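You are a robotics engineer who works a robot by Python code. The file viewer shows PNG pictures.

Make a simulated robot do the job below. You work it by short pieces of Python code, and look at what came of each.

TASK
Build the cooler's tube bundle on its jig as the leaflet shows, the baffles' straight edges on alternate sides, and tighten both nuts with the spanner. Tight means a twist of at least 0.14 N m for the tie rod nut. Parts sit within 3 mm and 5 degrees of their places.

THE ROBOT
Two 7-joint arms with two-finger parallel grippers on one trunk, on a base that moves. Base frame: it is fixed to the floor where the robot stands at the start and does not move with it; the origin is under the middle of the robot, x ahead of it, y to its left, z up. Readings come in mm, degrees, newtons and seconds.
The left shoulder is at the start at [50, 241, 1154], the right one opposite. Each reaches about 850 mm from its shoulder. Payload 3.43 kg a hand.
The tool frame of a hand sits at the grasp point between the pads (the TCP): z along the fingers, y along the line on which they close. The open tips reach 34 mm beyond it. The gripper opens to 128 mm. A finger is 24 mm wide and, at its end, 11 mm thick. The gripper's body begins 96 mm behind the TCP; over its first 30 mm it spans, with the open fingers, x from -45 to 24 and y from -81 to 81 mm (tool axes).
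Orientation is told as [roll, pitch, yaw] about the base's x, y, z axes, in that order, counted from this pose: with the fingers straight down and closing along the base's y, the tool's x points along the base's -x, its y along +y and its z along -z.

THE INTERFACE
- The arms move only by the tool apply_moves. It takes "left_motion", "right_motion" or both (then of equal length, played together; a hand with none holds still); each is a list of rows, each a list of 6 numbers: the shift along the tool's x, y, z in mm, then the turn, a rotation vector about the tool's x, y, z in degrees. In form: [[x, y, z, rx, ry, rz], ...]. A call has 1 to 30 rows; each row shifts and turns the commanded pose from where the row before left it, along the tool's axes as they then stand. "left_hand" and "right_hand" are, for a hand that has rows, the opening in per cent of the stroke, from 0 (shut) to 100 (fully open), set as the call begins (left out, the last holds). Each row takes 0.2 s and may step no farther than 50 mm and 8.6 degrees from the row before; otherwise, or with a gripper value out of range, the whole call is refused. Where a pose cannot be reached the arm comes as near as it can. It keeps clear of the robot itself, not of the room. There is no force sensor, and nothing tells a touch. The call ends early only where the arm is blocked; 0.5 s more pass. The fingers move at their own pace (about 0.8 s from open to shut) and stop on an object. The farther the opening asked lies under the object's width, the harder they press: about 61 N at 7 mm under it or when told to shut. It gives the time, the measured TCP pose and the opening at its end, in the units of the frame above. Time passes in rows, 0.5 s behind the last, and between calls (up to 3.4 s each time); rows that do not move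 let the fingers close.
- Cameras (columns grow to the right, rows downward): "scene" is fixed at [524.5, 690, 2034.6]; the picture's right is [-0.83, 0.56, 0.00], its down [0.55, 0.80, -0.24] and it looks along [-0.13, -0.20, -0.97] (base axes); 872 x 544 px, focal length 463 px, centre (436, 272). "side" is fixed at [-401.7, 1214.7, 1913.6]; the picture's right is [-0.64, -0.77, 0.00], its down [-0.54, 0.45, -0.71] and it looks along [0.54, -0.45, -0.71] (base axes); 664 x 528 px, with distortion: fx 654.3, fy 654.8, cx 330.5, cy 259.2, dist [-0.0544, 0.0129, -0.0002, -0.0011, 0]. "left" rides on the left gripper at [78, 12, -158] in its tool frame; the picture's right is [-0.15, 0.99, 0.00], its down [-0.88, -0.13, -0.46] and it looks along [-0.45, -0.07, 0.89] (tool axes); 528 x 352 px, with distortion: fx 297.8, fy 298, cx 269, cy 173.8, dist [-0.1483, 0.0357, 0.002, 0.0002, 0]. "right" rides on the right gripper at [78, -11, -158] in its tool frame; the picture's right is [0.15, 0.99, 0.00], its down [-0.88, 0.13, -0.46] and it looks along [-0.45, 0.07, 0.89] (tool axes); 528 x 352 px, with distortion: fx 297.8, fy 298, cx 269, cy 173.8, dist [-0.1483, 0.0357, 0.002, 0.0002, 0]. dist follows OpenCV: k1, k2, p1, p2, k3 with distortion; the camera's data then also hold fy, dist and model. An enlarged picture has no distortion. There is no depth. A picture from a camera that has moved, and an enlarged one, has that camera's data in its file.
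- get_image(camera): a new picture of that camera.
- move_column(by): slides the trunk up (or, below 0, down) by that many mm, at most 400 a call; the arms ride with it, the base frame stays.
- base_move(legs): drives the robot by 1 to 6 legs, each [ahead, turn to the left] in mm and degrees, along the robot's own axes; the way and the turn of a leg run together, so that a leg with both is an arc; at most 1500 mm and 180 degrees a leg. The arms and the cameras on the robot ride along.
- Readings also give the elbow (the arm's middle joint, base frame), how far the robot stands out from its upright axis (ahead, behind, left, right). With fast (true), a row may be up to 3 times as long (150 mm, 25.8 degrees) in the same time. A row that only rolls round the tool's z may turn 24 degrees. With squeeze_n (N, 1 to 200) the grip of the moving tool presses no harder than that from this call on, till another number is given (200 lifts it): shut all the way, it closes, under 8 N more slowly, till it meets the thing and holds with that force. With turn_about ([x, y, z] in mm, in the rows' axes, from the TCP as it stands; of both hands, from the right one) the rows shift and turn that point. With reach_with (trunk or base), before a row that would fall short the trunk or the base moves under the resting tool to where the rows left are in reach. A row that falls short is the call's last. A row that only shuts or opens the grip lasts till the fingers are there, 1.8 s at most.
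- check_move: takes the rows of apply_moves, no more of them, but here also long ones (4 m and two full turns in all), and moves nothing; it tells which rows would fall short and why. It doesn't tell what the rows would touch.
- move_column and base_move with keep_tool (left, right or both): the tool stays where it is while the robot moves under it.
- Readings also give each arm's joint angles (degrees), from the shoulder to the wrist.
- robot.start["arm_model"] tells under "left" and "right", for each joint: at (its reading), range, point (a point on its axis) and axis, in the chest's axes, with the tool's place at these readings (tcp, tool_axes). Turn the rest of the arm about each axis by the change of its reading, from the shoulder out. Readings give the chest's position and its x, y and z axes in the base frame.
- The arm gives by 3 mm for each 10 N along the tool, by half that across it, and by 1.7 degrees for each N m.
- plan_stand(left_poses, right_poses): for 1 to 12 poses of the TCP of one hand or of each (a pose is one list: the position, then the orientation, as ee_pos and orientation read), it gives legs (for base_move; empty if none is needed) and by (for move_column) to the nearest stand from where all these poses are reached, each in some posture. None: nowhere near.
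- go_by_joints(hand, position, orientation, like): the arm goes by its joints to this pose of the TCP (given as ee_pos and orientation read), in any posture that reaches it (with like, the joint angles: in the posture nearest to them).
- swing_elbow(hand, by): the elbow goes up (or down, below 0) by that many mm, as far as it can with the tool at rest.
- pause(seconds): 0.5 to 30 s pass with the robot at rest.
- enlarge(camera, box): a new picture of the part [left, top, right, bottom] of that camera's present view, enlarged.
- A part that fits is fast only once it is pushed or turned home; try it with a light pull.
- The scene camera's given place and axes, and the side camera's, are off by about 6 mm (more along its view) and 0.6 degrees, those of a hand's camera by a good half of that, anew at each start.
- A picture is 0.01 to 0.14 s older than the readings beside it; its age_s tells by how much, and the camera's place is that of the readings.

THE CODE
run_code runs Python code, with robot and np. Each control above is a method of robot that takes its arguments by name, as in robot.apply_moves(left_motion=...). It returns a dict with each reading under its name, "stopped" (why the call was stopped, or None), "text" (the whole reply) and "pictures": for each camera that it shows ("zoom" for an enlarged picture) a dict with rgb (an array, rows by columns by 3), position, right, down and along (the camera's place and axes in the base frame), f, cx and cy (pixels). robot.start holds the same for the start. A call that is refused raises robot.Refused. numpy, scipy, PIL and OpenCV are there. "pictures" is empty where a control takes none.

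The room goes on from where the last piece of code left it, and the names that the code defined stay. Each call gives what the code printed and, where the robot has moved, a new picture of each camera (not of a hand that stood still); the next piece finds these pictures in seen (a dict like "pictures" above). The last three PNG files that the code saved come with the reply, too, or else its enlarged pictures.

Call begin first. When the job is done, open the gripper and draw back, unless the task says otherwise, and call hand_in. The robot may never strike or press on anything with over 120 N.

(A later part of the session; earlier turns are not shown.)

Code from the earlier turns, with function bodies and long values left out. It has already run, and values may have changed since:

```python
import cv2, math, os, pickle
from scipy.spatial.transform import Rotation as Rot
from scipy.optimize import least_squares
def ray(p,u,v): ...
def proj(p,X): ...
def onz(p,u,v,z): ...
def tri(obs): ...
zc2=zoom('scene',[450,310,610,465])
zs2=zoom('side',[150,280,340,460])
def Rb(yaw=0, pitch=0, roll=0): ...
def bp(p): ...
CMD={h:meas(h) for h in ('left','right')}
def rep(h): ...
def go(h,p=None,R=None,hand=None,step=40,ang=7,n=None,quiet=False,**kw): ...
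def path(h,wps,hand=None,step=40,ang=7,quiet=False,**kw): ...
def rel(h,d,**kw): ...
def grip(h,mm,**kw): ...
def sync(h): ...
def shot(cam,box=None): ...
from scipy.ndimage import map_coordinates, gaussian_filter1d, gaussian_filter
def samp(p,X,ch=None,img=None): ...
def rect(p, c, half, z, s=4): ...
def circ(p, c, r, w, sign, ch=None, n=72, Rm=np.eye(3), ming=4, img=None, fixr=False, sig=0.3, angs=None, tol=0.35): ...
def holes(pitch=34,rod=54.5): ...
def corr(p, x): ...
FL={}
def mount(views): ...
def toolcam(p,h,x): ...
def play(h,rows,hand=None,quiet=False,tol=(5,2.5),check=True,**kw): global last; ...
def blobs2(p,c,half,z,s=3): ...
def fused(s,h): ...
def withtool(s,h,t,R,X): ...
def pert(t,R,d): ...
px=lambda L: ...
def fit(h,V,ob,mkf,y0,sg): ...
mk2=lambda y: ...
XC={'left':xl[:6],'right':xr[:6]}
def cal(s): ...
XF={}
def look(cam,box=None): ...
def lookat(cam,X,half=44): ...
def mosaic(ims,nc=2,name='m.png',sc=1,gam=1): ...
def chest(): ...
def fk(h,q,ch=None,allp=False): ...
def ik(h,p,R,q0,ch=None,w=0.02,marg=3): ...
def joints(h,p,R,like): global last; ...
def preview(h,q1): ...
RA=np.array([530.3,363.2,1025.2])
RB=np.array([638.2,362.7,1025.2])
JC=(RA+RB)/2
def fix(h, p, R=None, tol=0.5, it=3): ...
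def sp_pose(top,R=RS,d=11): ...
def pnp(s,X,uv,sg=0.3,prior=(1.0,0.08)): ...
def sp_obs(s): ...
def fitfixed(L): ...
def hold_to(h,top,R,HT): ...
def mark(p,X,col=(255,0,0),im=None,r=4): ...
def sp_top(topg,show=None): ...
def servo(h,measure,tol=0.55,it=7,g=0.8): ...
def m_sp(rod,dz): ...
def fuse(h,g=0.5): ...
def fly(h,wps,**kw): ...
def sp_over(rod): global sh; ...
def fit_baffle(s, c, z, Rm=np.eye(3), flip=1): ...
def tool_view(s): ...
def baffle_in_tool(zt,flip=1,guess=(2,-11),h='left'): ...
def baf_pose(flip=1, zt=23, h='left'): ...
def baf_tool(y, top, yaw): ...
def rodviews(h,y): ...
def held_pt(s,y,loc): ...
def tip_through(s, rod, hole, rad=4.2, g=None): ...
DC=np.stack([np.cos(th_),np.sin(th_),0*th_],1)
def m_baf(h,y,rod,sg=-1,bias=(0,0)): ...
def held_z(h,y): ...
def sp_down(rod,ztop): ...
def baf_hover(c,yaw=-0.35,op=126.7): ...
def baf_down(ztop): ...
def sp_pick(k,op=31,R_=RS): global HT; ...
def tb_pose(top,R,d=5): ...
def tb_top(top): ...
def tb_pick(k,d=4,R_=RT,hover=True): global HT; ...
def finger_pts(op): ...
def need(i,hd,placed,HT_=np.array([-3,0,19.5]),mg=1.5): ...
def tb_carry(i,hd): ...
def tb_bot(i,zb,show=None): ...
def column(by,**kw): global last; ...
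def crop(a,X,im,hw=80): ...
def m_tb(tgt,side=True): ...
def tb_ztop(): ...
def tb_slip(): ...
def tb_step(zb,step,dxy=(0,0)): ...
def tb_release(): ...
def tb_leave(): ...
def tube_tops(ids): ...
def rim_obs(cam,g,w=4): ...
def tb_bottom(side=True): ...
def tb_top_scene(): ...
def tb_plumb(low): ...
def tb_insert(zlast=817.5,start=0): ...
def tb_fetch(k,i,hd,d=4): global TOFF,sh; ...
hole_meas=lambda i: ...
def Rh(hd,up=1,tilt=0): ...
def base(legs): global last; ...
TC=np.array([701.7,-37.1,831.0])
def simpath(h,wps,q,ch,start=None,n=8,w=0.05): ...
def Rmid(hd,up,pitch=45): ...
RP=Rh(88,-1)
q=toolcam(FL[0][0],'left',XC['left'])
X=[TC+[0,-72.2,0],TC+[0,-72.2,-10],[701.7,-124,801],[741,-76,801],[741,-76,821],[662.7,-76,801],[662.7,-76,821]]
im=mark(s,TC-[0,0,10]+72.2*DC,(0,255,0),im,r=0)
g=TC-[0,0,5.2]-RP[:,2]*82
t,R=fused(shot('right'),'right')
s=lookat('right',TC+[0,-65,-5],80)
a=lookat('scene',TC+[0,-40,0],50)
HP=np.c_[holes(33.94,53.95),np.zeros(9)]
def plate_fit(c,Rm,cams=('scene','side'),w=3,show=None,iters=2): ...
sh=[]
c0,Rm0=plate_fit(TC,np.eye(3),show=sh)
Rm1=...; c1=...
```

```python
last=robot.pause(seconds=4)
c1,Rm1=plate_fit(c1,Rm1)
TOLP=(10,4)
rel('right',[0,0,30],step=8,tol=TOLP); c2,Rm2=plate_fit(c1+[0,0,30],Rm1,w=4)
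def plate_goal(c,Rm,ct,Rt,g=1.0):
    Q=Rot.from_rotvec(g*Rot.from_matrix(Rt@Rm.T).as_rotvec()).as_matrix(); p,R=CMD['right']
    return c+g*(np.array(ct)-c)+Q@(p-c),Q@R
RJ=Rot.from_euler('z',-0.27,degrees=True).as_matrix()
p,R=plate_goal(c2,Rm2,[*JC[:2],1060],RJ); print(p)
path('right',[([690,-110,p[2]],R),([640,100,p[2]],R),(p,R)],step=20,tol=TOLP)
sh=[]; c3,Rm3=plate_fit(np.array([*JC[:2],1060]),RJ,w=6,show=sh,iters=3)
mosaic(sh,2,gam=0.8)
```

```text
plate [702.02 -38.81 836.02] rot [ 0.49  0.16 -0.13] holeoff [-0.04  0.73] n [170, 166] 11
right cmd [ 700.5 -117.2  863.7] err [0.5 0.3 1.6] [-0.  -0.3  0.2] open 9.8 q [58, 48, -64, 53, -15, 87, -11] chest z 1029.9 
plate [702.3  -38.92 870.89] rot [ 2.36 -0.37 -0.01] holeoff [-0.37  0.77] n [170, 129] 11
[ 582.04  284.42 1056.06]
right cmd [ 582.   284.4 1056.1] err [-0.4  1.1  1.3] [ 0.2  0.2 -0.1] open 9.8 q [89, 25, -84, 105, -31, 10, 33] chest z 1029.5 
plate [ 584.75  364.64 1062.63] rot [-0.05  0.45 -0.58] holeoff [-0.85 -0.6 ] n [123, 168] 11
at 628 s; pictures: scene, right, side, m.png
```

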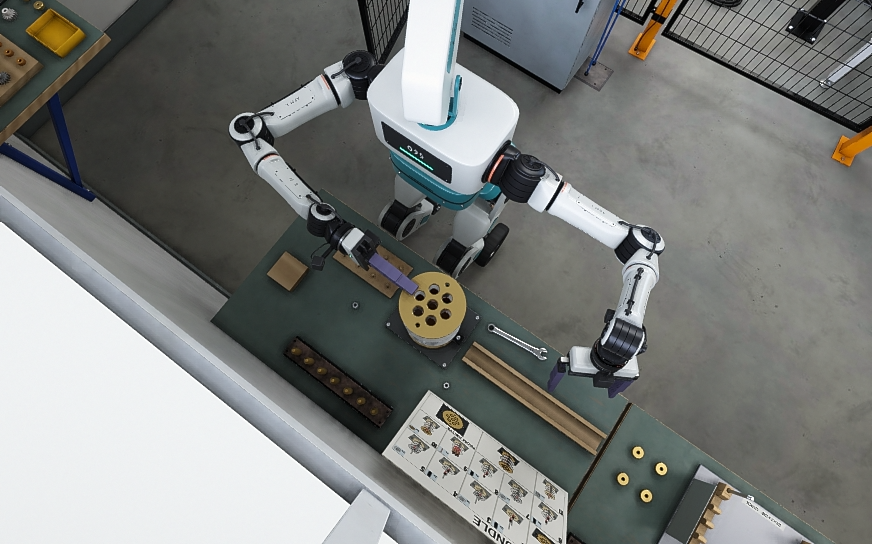

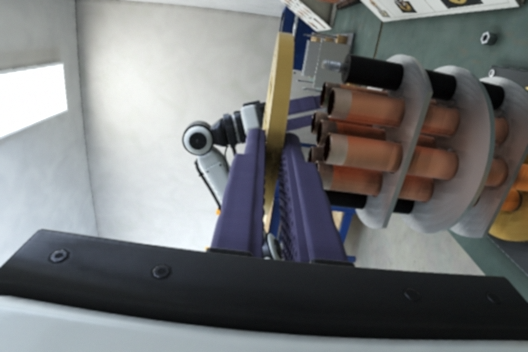

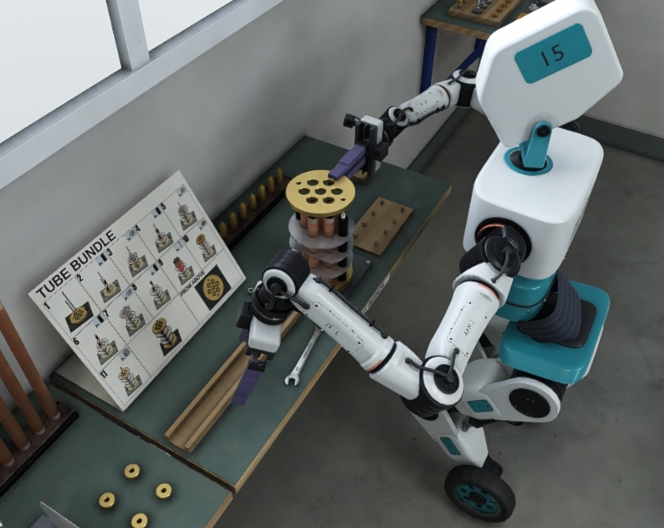

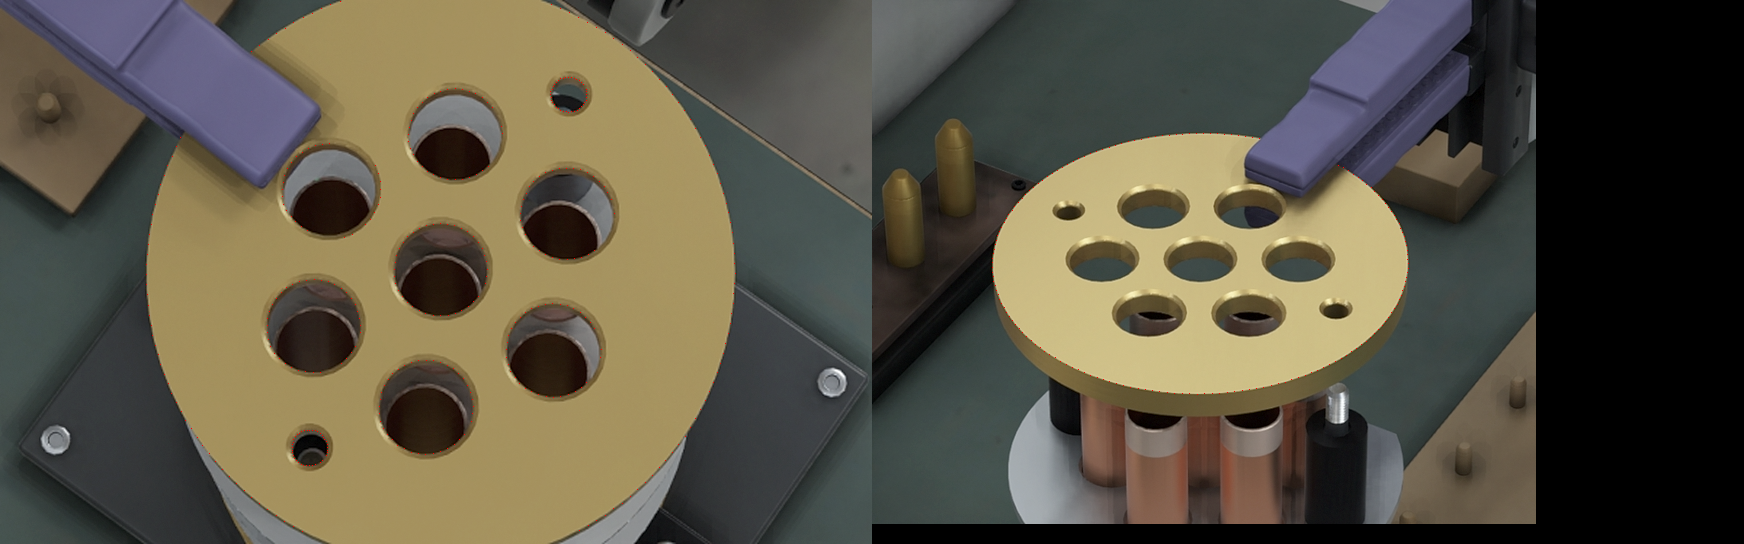

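```python
_lookat=lookat
def lookat(cam,X,half=44):
    return _lookat(cam,X,60 if (cam=='scene' and half==50 and WIDE) else half)
WIDE=True
PT=np.array([JC[0]-0.3,JC[1]-0.15,1039.5])
c,Rm=c3,Rm3
for k in range(8):
    p,R=plate_goal(c,Rm,PT,RJ,1.0 if k==0 else 0.8)
    go('right',p,R,n=3 if k==0 else 1,tol=TOLP,quiet=True); play('right',[[0]*6]*2,quiet=True,tol=TOLP)
    sh=[]; c,Rm=plate_fit(PT,RJ,w=4,show=sh)
    a_=np.degrees(Rot.from_matrix(Rm@RJ.T).as_rotvec())
    if np.linalg.norm((c-PT)[:2])<0.5 and np.abs(a_).max()<0.35: print('aligned'); break
mosaic(sh,2,gam=0.8)
```

```text
plate [ 582.22  362.67 1039.86] rot [ 0.1  -0.22 -0.08] holeoff [0.15 0.16] n [170, 161] 11
plate [ 583.82  362.61 1039.07] rot [ 0.21 -0.15 -0.06] holeoff [0.15 0.13] n [169, 158] 11
aligned
at 630 s; pictures: scene, right, side, m.png
```

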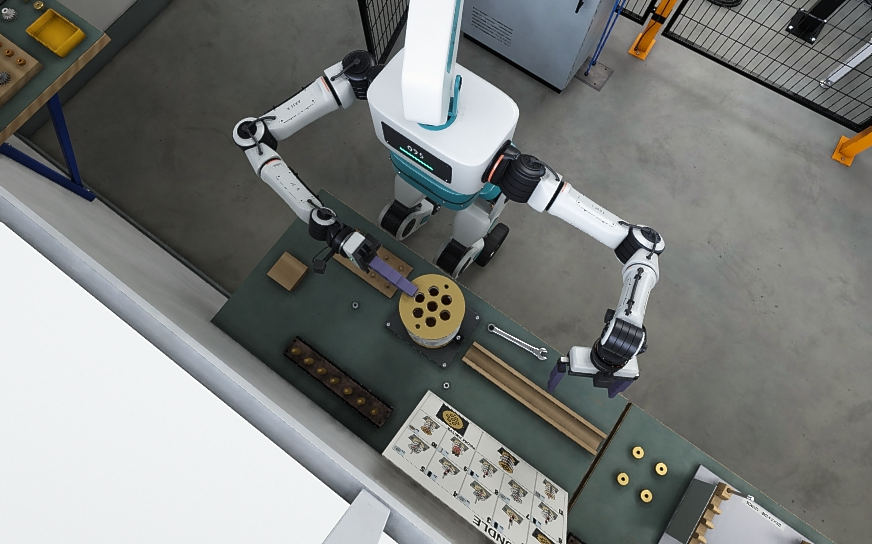

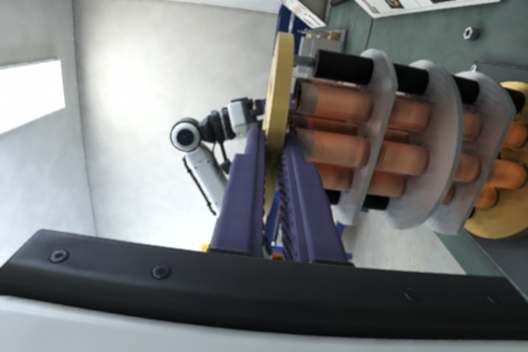

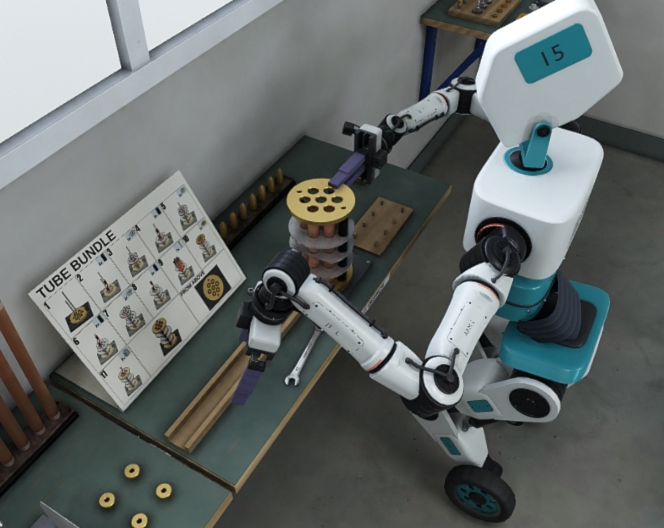

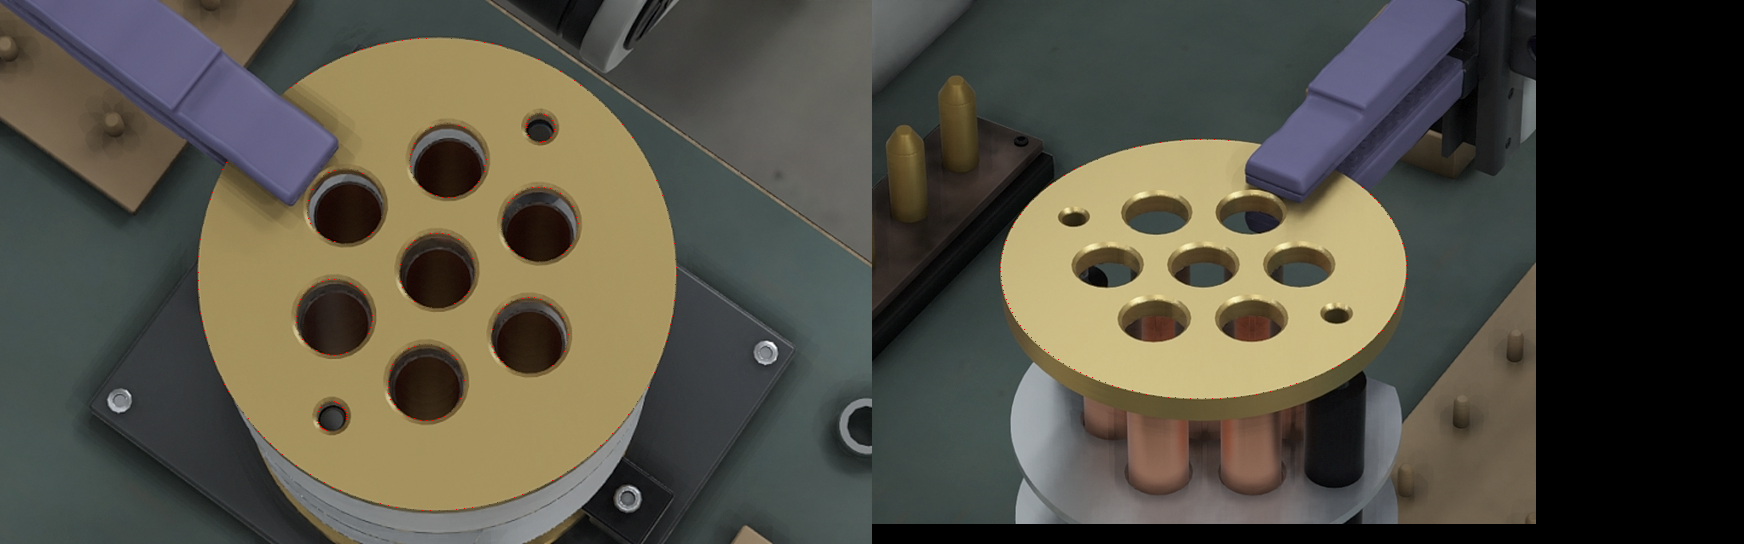

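```python
for zt in (1031,1025,1020,1017):
    dz=zt-c[2]; dxy=np.clip((PT-c)[:2]*0.6,-0.6,0.6)
    go('right',CMD['right'][0]+[*dxy,dz],n=3,tol=TOLP); play('right',[[0]*6],quiet=True,tol=TOLP)
    sh=[]; c,Rm=plate_fit(np.array([*c[:2],zt+1]),Rm,w=4,show=sh)
    a_=np.degrees(Rot.from_matrix(Rm@RJ.T).as_rotvec())
    if c[2]-zt>2.5 or np.abs(a_[:2]).max()>1.2: print('held up'); break
mosaic(sh,2,gam=0.8)
```

```text
right cmd [ 583.   282.8 1024.6] err [-1.6 -0.1  2.2] [-0.1  0.2  0.2] open 9.8 q [84, 25, -83, 104, -33, 11, 29] chest z 1029.6 
plate [ 584.05  362.74 1030.74] rot [ 0.11 -0.33 -0.05] holeoff [0.17 0.13] n [169, 166] 11
right cmd [ 582.9  282.8 1018.9] err [-0.7  1.3  2.7] [-0.  -0.   0.3] open 9.8 q [82, 25, -83, 104, -33, 12, 28] chest z 1029.5 
plate [ 584.07  362.8  1025.78] rot [ 0.12 -0.4  -0.45] holeoff [-0.01  0.61] n [169, 160] 11
right cmd [ 582.8  282.8 1013.1] err [-1.8  0.7  4. ] [ 0.1 -0.   0.2] open 9.8 q [82, 25, -83, 104, -34, 12, 28] chest z 1029.6 
plate [ 584.06  362.65 1021.39] rot [ 0.27 -0.42 -0.3 ] holeoff [0.05 0.7 ] n [170, 162] 11
right cmd [ 582.8  282.9 1008.7] err [-1.2 -0.5  4. ] [0.4 0.1 0. ] open 9.8 q [81, 25, -82, 104, -34, 11, 27] chest z 1029.6 
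plate [ 583.95  362.62 1018.04] rot [ 0.77 -0.29 -0.28] holeoff [-0.06  0.06] n [170, 163] 11
at 635 s; pictures: scene, right, side, m.png
```

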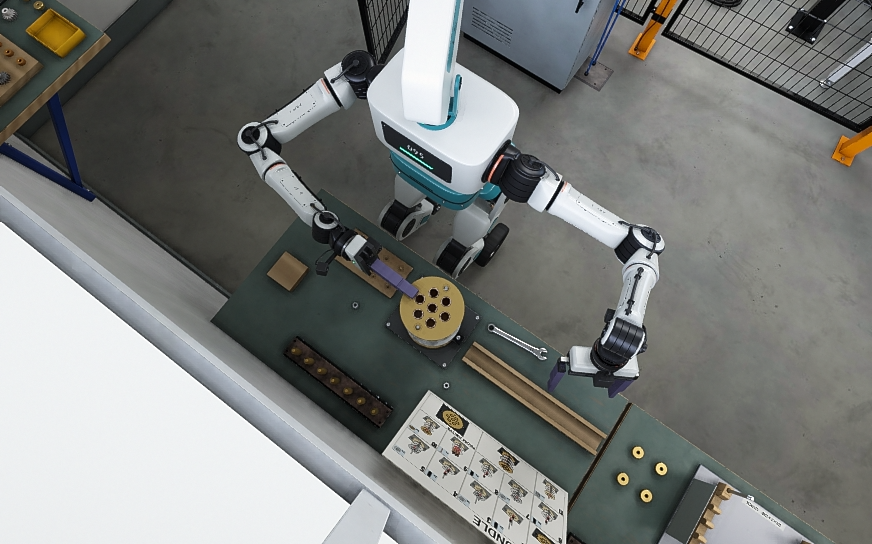

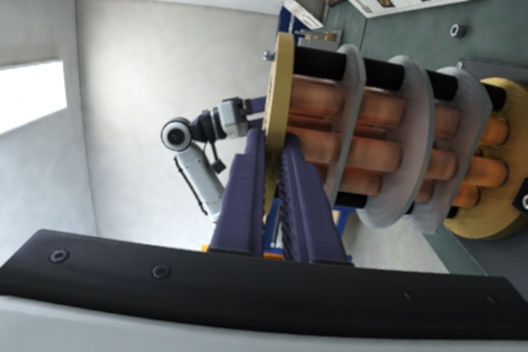

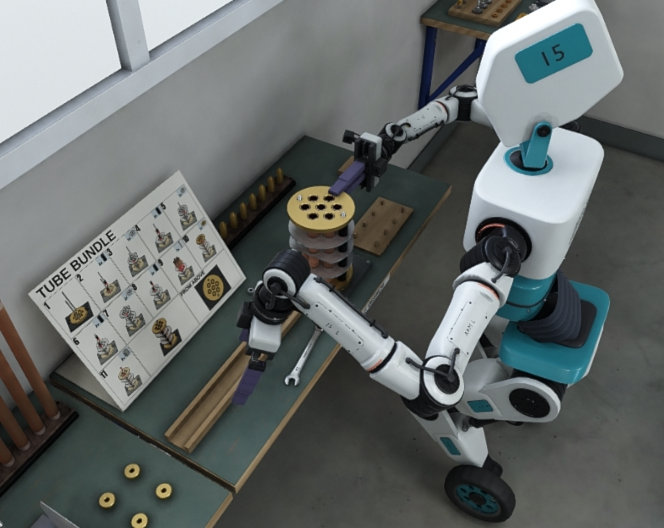

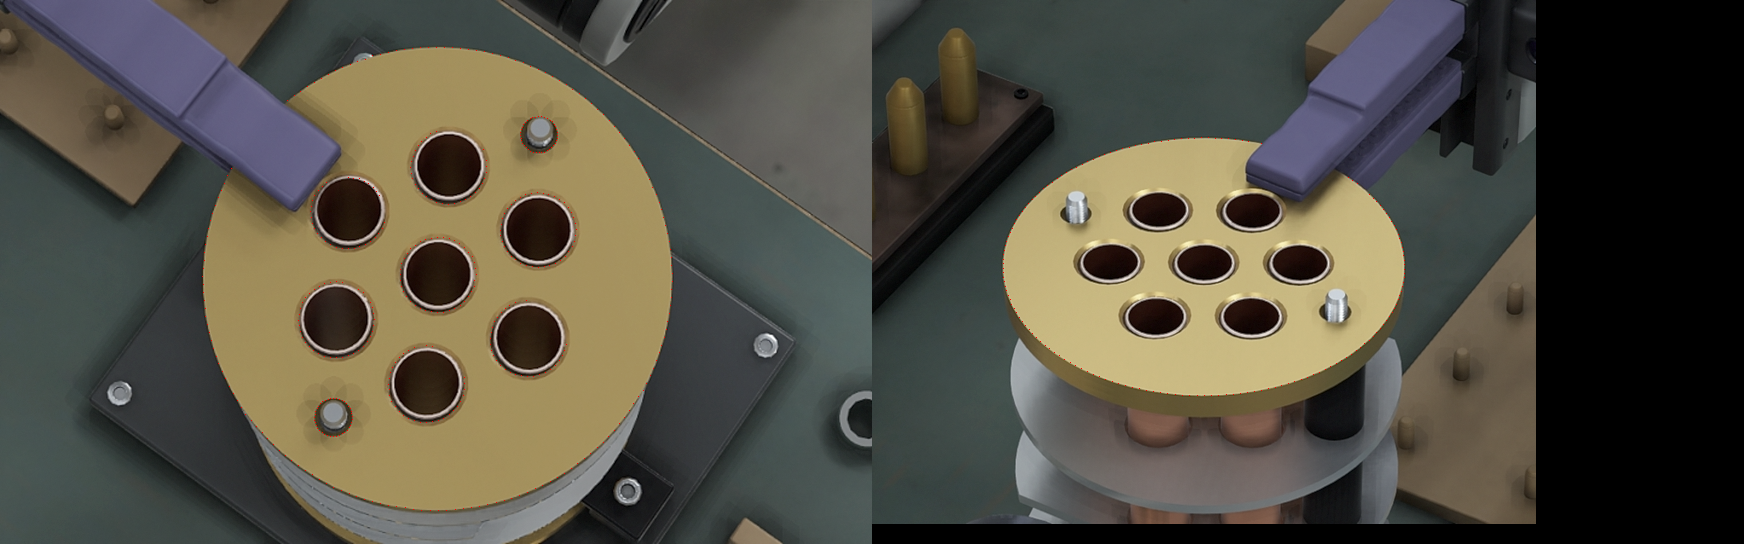

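```python
grip('right',30,tol=TOLP); play('right',[[0]*6]*3,tol=TOLP)
rel('right',-CMD['right'][1][:,2]*70,step=12,tol=TOLP)
sync('right')
sh=[]; c,Rm=plate_fit(c,RJ,w=3,show=sh)
s=lookat('right',[*JC[:2],1000],70)
mosaic(sh+[s],2,gam=0.8)
```

```text
right cmd [ 582.8  282.9 1008.7] err [-1.3 -0.6  1.2] [0.  0.3 0.1] open 29.9 q [81, 25, -83, 104, -34, 11, 27] chest z 1029.0 
right cmd [ 582.8  282.9 1008.7] err [-1.4 -0.9  1.5] [-0.1  0.3  0. ] open 29.9 q [81, 25, -83, 104, -34, 11, 27] chest z 1029.0 
right cmd [ 580.2  213.  1008.7] err [-0.7 -1.1  0.5] [0.  0.3 0. ] open 29.9 q [77, 38, -78, 111, -32, 18, 25] chest z 1029.0 
plate [ 583.89  362.67 1017.93] rot [ 0.39 -0.41 -0.3 ] holeoff [-0.08  0.04] n [180, 173] 11
at 639 s; pictures: scene, right, side, m.png
```

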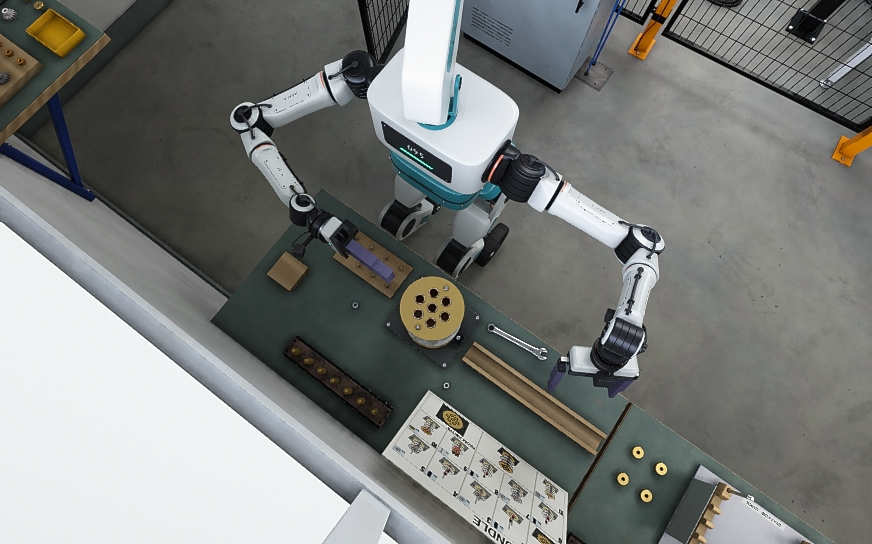

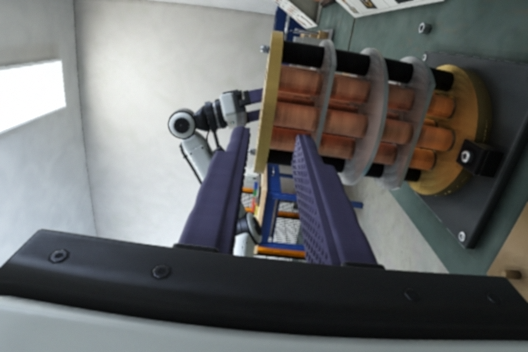

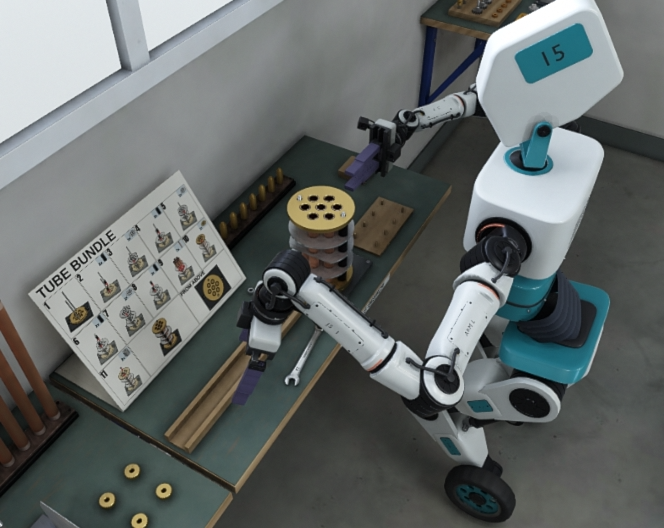

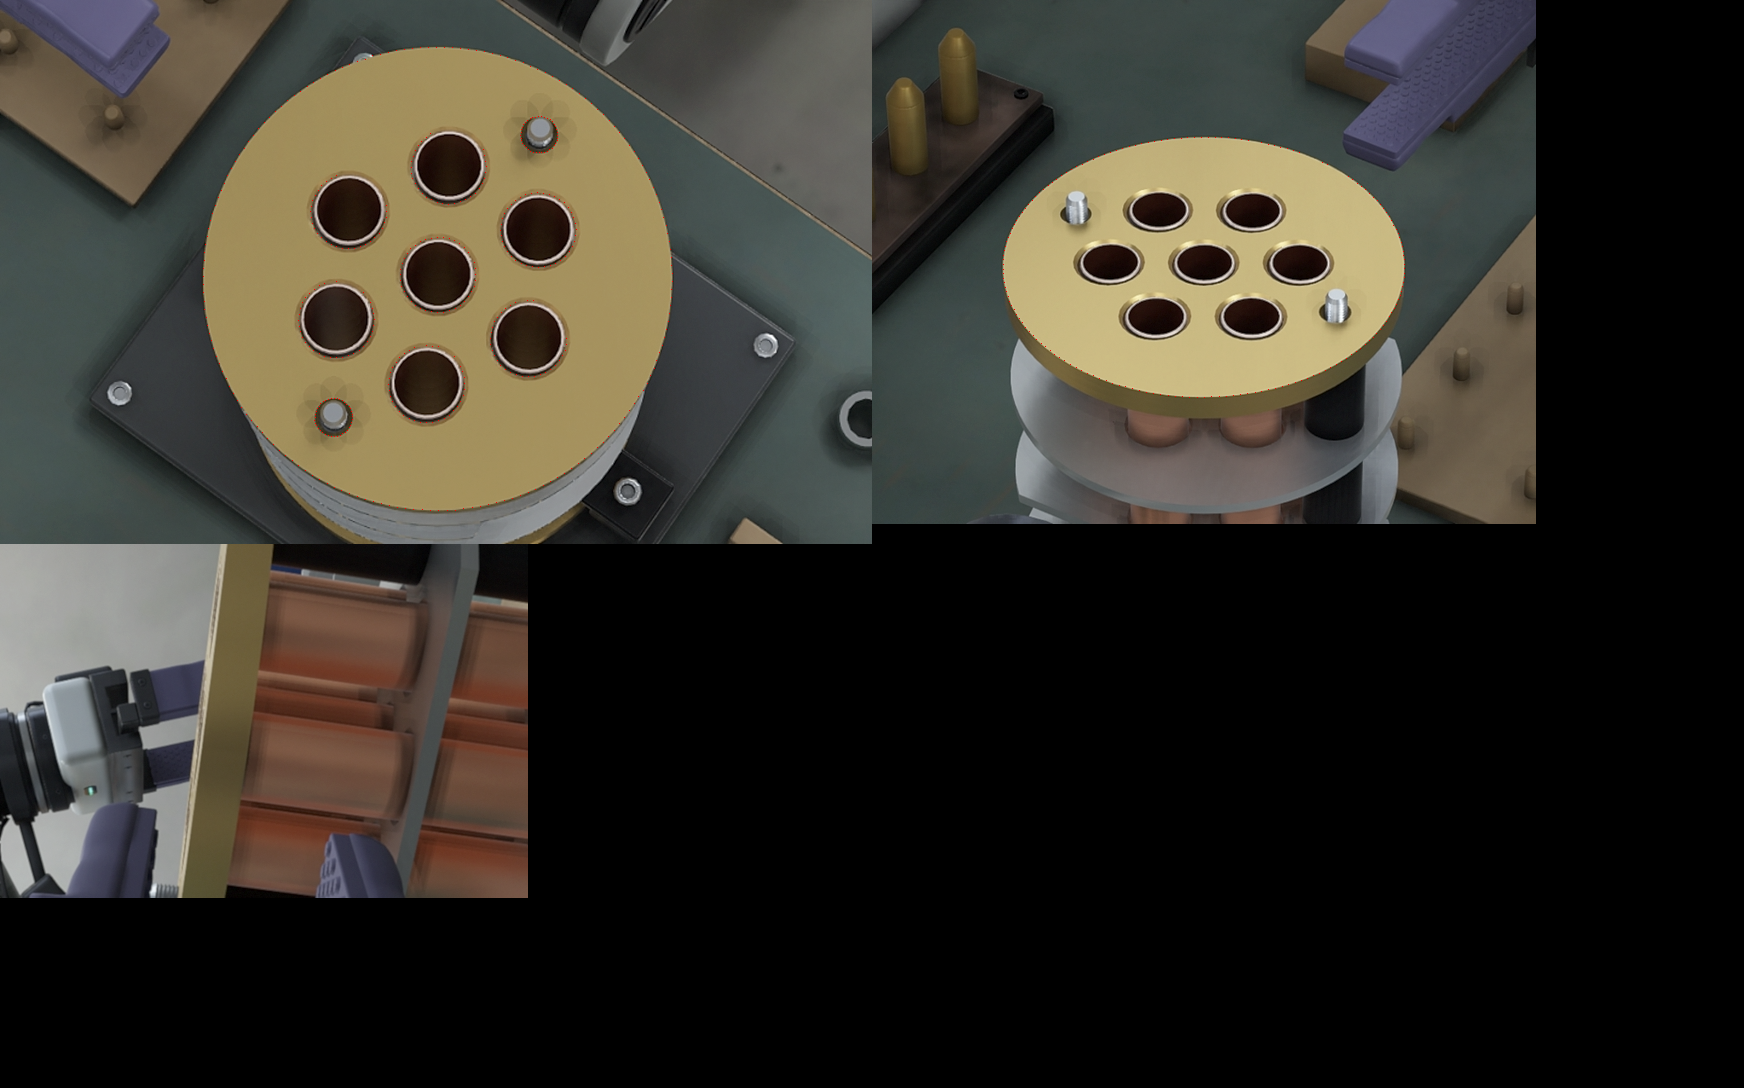

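```python
WIDE=False
rel('right',[0,-25,0]); grip('right',128)
last=robot.move_column(by=150,keep_tool='right'); print(last['stopped'])
for h in CMD: sync(h); rep(h)
a=lookat('right',[*RB[:2],1012],44); b=lookat('right',[*RA[:2],1012],44)
c=lookat('scene',[700,487,812],50)
o=circ(c,[700,488,812],4,5,1,ming=5); print(o and (o['c'],o['r'],o['q']))
print(corr(bp(zc2),XF['scene']) is None, tri([(corr(bp(zc2),XF['scene']),142,264),(corr(bp(zs2),XF['side']),351,28)]))
mosaic([a,b],2,gam=0.7,sc=1.5)
```

```text
right cmd [ 579.5  186.9 1009.2] err [ 0.2  1.5 -0.7] [-0.1  0.   0. ] open 29.9 q [75, 42, -75, 112, -31, 21, 24] chest z 1029.0 
right cmd [ 579.5  186.9 1009.2] err [-0.2  1.8 -0.5] [-0.1  0.   0. ] open 128.1 q [75, 42, -76, 112, -31, 21, 24] chest z 1029.0 
None
left cmd [ 520.8  739.3 1110.9] err [0. 0. 0.] [0. 0. 0.] open 128.2 q [123, 96, -90, 94, 79, -105, 24] chest z 1177.7 
right cmd [ 579.5  188.2 1008. ] err [0. 0. 0.] [0. 0. 0.] open 128.1 q [49, 37, -70, 104, -34, 28, 2] chest z 1177.7 
(array([700.13, 487.92, 812.  ]), np.float64(4.371757140389884), np.float64(1.0))
False (array([699.64, 487.31, 811.47]), [0.09690360996130161, 0.09690360996124459])
at 644 s; pictures: scene, right, left, side, m.png
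```

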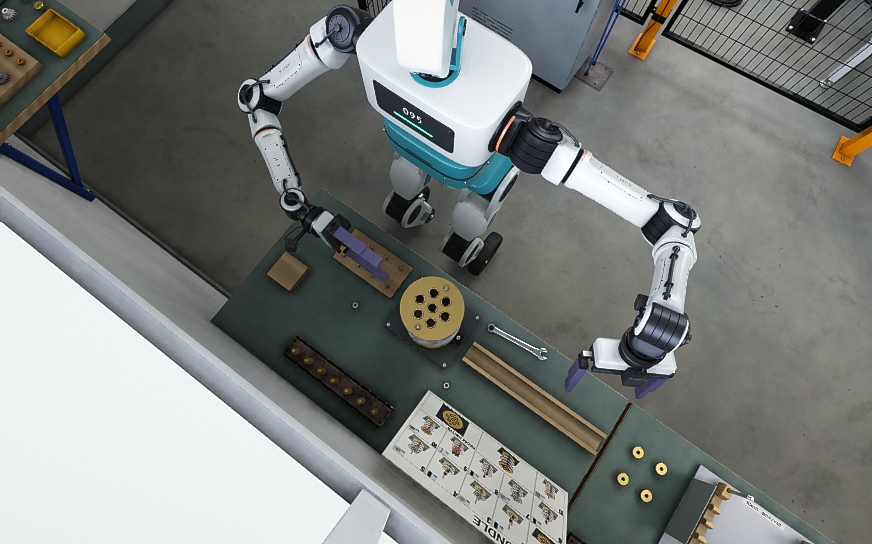

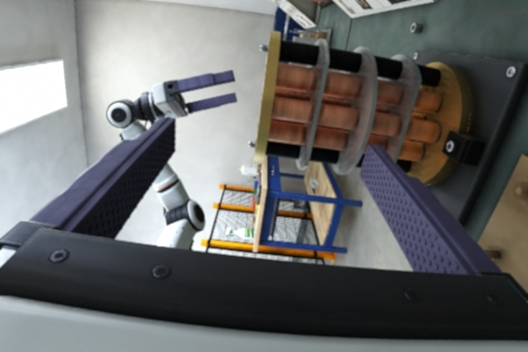

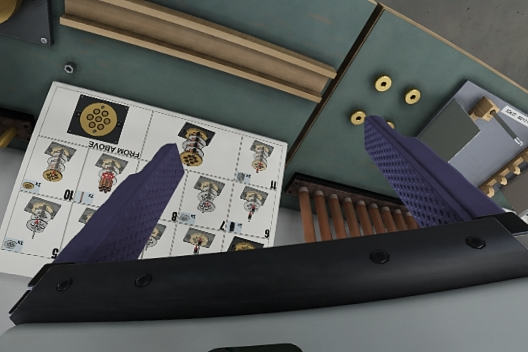

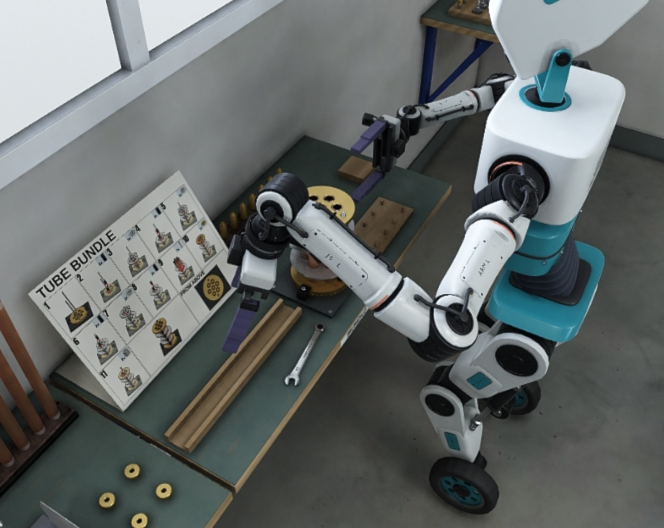

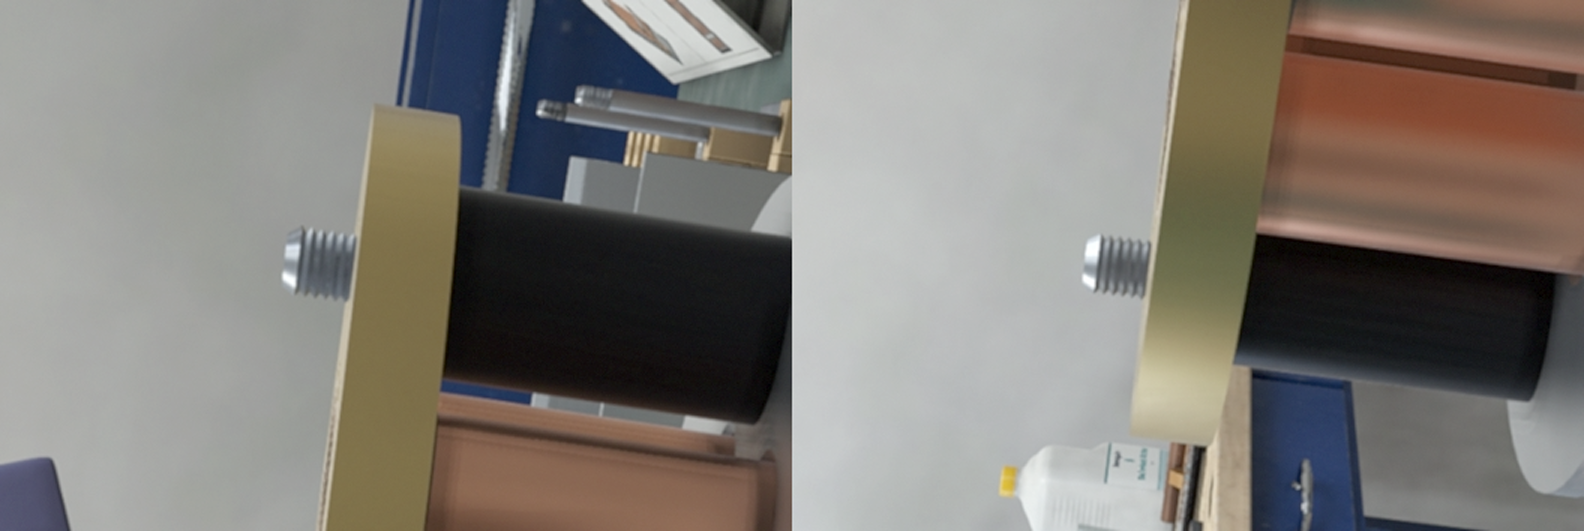

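```python
N2=np.array([699.9,487.6,812])
fly('left',[([620,600,1050],Rb(-10,0)),([690,510,930],Rb(-20)),([700,488,885],Rb(-20))],hand=26/1.28)
s=lookat('left',N2,44)
mosaic([s,cv2.resize(rect(s,N2,15,812,12),(354,354))],2,sc=1.5,gam=0.8)
```

```text
left cmd [700. 488. 885.] err [-0.6 -0.7 -1.8] [0.  0.4 0.5] open 25.9 q [90, 51, -102, 74, 94, -79, 4] chest z 1179.2
at 648 s; pictures: scene, left, side, m.png
```

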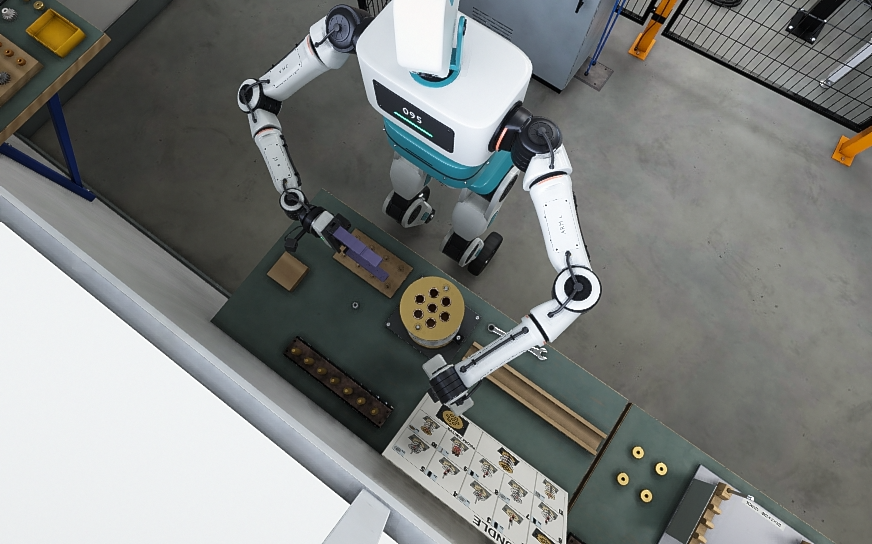

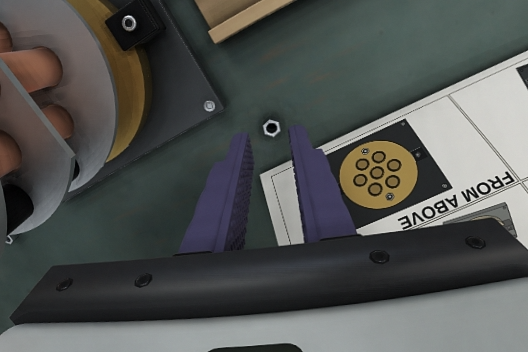

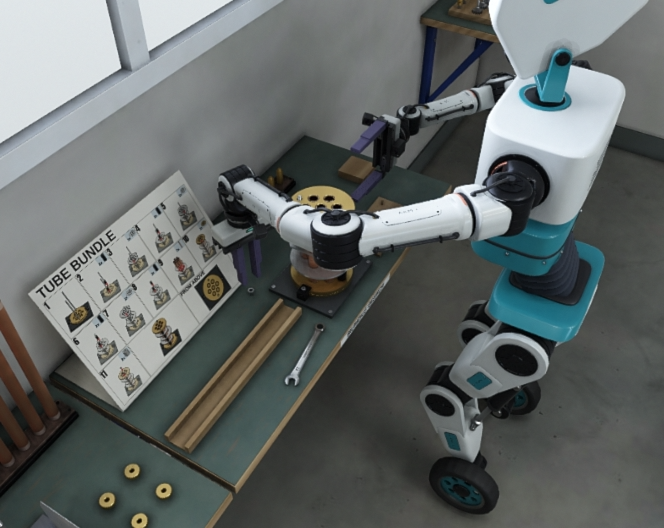

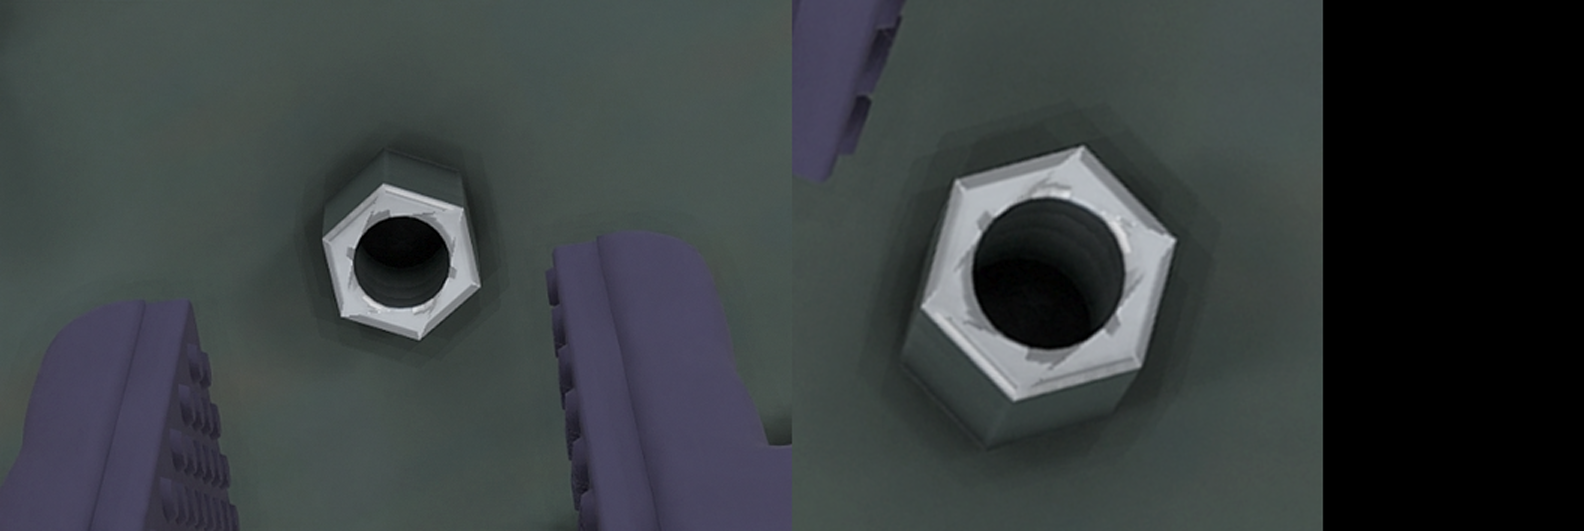

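```python
def hexfit(s,c,af=13.0,w=2.2,ming=5,it=2,mask=None):
    c=np.array(c,float)
    for k in range(it):
        th=np.radians(np.arange(0,360,4.)); rr=np.arange(7-w,7+w,0.05); D=np.stack([np.cos(th),np.sin(th),0*th],1)
        I=np.nan_to_num(samp(s,c+D[:,None]*rr[None,:,None])); G=-gaussian_filter1d(I,3,axis=1,order=1,mode='nearest')*20
        j=G.argmax(1); ok=G.max(1)>ming; q=(D[:,:2]*rr[j][:,None])[ok]
        def f(x):
            n=np.radians(x[2]+30+60*np.arange(6)); return ((q-x[:2])@np.stack([np.cos(n),np.sin(n)])).max(1)-x[3]/2
        S=min((least_squares(lambda x:np.r_[f(x),(x[3]-af)*1.0],[0,0,a,af],loss='cauchy',f_scale=0.15) for a in (0,15,30,45)),key=lambda S:S.cost)
        pts=c+np.c_[q,0*q[:,0]][np.abs(f(S.x))<0.25]; c=c+[*S.x[:2],0]; w=1.3
    return c,(S.x[2]+30)%60-30,S.x[3],len(pts)/90,pts
def hexpts(c,a,af=13): 
    t=np.radians(a+60*np.arange(7)); V=np.stack([np.cos(t),np.sin(t),0*t],1)*af/np.sqrt(3)
    return np.array(c)+np.vstack([np.linspace(V[i],V[i+1],8) for i in range(6)])
c,an,af,q,_=hexfit(s,N2,w=3); print(c,an,af,q)
def nut_pick(N,yaw,zt=23.5):
    global NT
    R=Rb(yaw)
    go('left',[N[0],N[1],N[2]+zt+18],R,step=12,quiet=True)
    for z_ in (zt+18,zt):
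        def m():
            s=lookat('left',N,44); c,an,af,q,_=hexfit(s,N,w=3.5); t,Rm=s['T']; print('   ',c,round(an,1),round(af,2),round(q,2),'dz',round(t[2]-c[2],1),end=''); assert q>0.5
            m.s=s; m.dz=t[2]-c[2]
            return (c-t)[:2]
        servo('left',m,tol=0.6 if z_==zt else 1.0,it=5)
        if z_!=zt: rel('left',[0,0,zt-m.dz],step=6,quiet=True)
    return m.s
s=nut_pick(N2,an); mosaic([s],1,sc=1.5)
```

```text
[699.45 488.11 812.  ] -15.243666571015837 12.95630801366872 1.0
    [701.11 489.06 812.  ] -15.2 13.0 1.0 dz 43.4  servo 0 [-0.7  -0.55]
    [699.81 487.99 812.  ] -15.2 12.95 1.0 dz 22.4  servo 0 [-1.17 -0.66]
    [700.2  488.46 812.  ] -15.2 12.97 1.0 dz 22.1  servo 1 [-0.32  0.13]
at 651 s; pictures: scene, left, side, m.png
```

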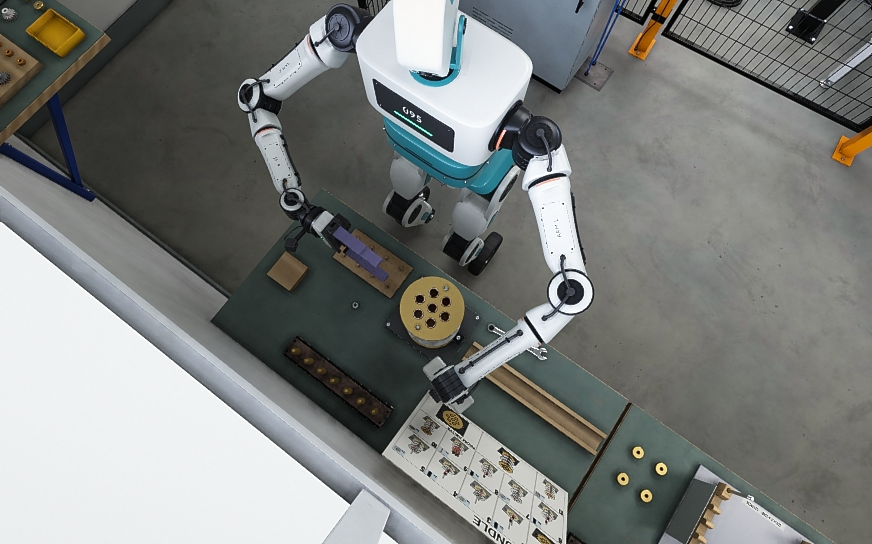

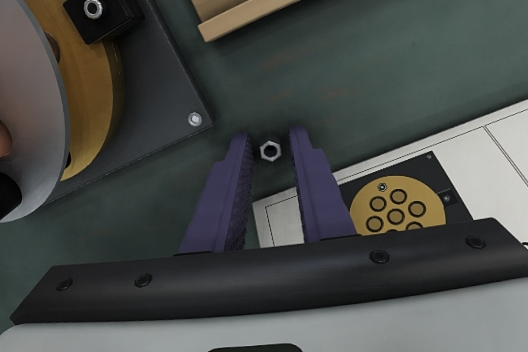

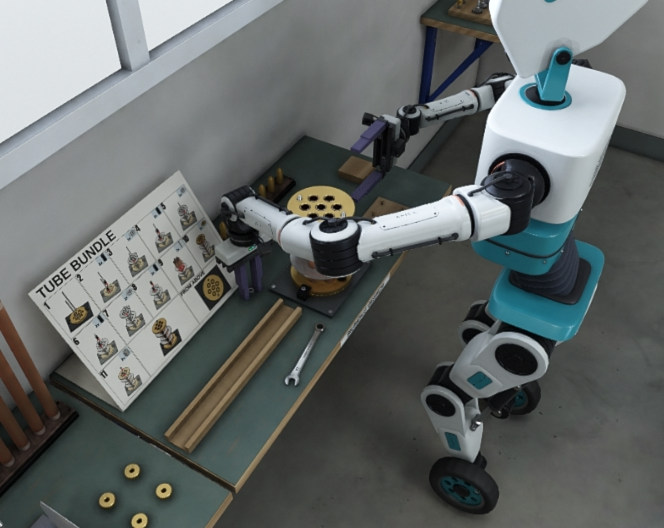

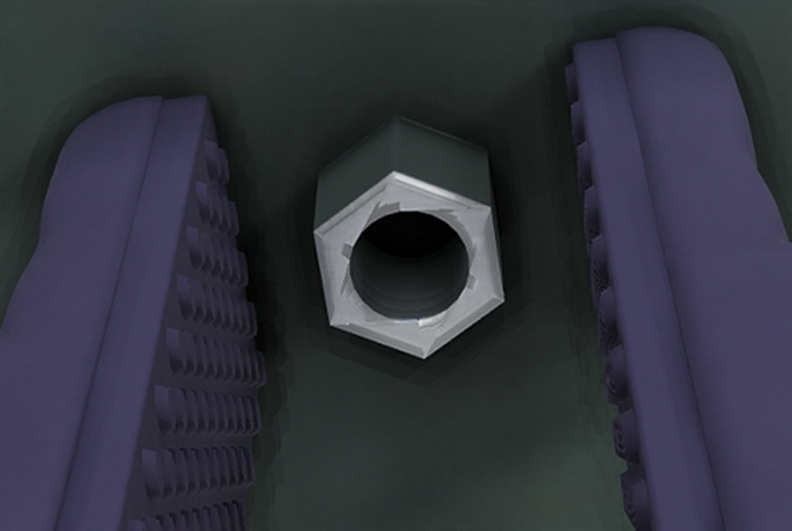

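```python
pt=onz(s,396/1.5,174/1.5,812); o,d=ray(s,400/1.5,115/1.5)
k=np.dot((pt-o)[:2],d[:2])/np.dot(d[:2],d[:2]); print('nut height',812-(o+k*d)[2])
rel('left',[0,0,3.2],n=1)
s=lookat('left',N2,44); c,an,af,q,_=hexfit(s,N2); t,Rm=s['T']; NT=Rm.T@(c-t); print('NT',NT,an,af,q)
grip('left',0,squeeze_n=25)
def nut_in_tool(zt):
    s=look('left',[226,118,314,176]); qv=tool_view(s); c,an,af,q,pts=hexfit(qv,[0,0,-zt],w=3)
    return c,an,af,q,mark(qv,pts,(255,0,0),r=0)
c,an,af,q,im=nut_in_tool(NT[2]); print(c,an,af,q)
rel('left',[0,0,40],step=12)
c,an,af,q,im=nut_in_tool(NT[2]); print(c,an,af,q)
mosaic([im],1,sc=1.5)
```

```text
nut height 12.312682561274414
left cmd [699.  487.1 836.8] err [1.8 0.6 1.6] [-0.2 -0.4 -0.1] open 25.9 q [87, 50, -104, 72, 93, -73, 7] chest z 1176.7 
NT [ 0.56  0.84 25.88] -15.197979461401616 12.939743054637638 1.0
left cmd [699.  487.1 836.8] err [1.8 0.5 1.6] [-0.2 -0.4 -0.1] open 12.5 q [87, 50, -104, 72, 93, -73, 7] chest z 1176.7 
[ -0.46   0.2  -25.88] 0.9035783418991912 12.837931595021479 0.6444444444444445
left cmd [699.  487.1 876.8] err [1.1 1.3 0.4] [-0.2 -0.4 -0.1] open 12.4 q [90, 51, -103, 74, 94, -78, 8] chest z 1176.7 
[ -0.89   0.15 -25.88] 0.4391648325811559 12.18249952475727 0.5888888888888889
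at 654 s; pictures: scene, left, side, m.png
```

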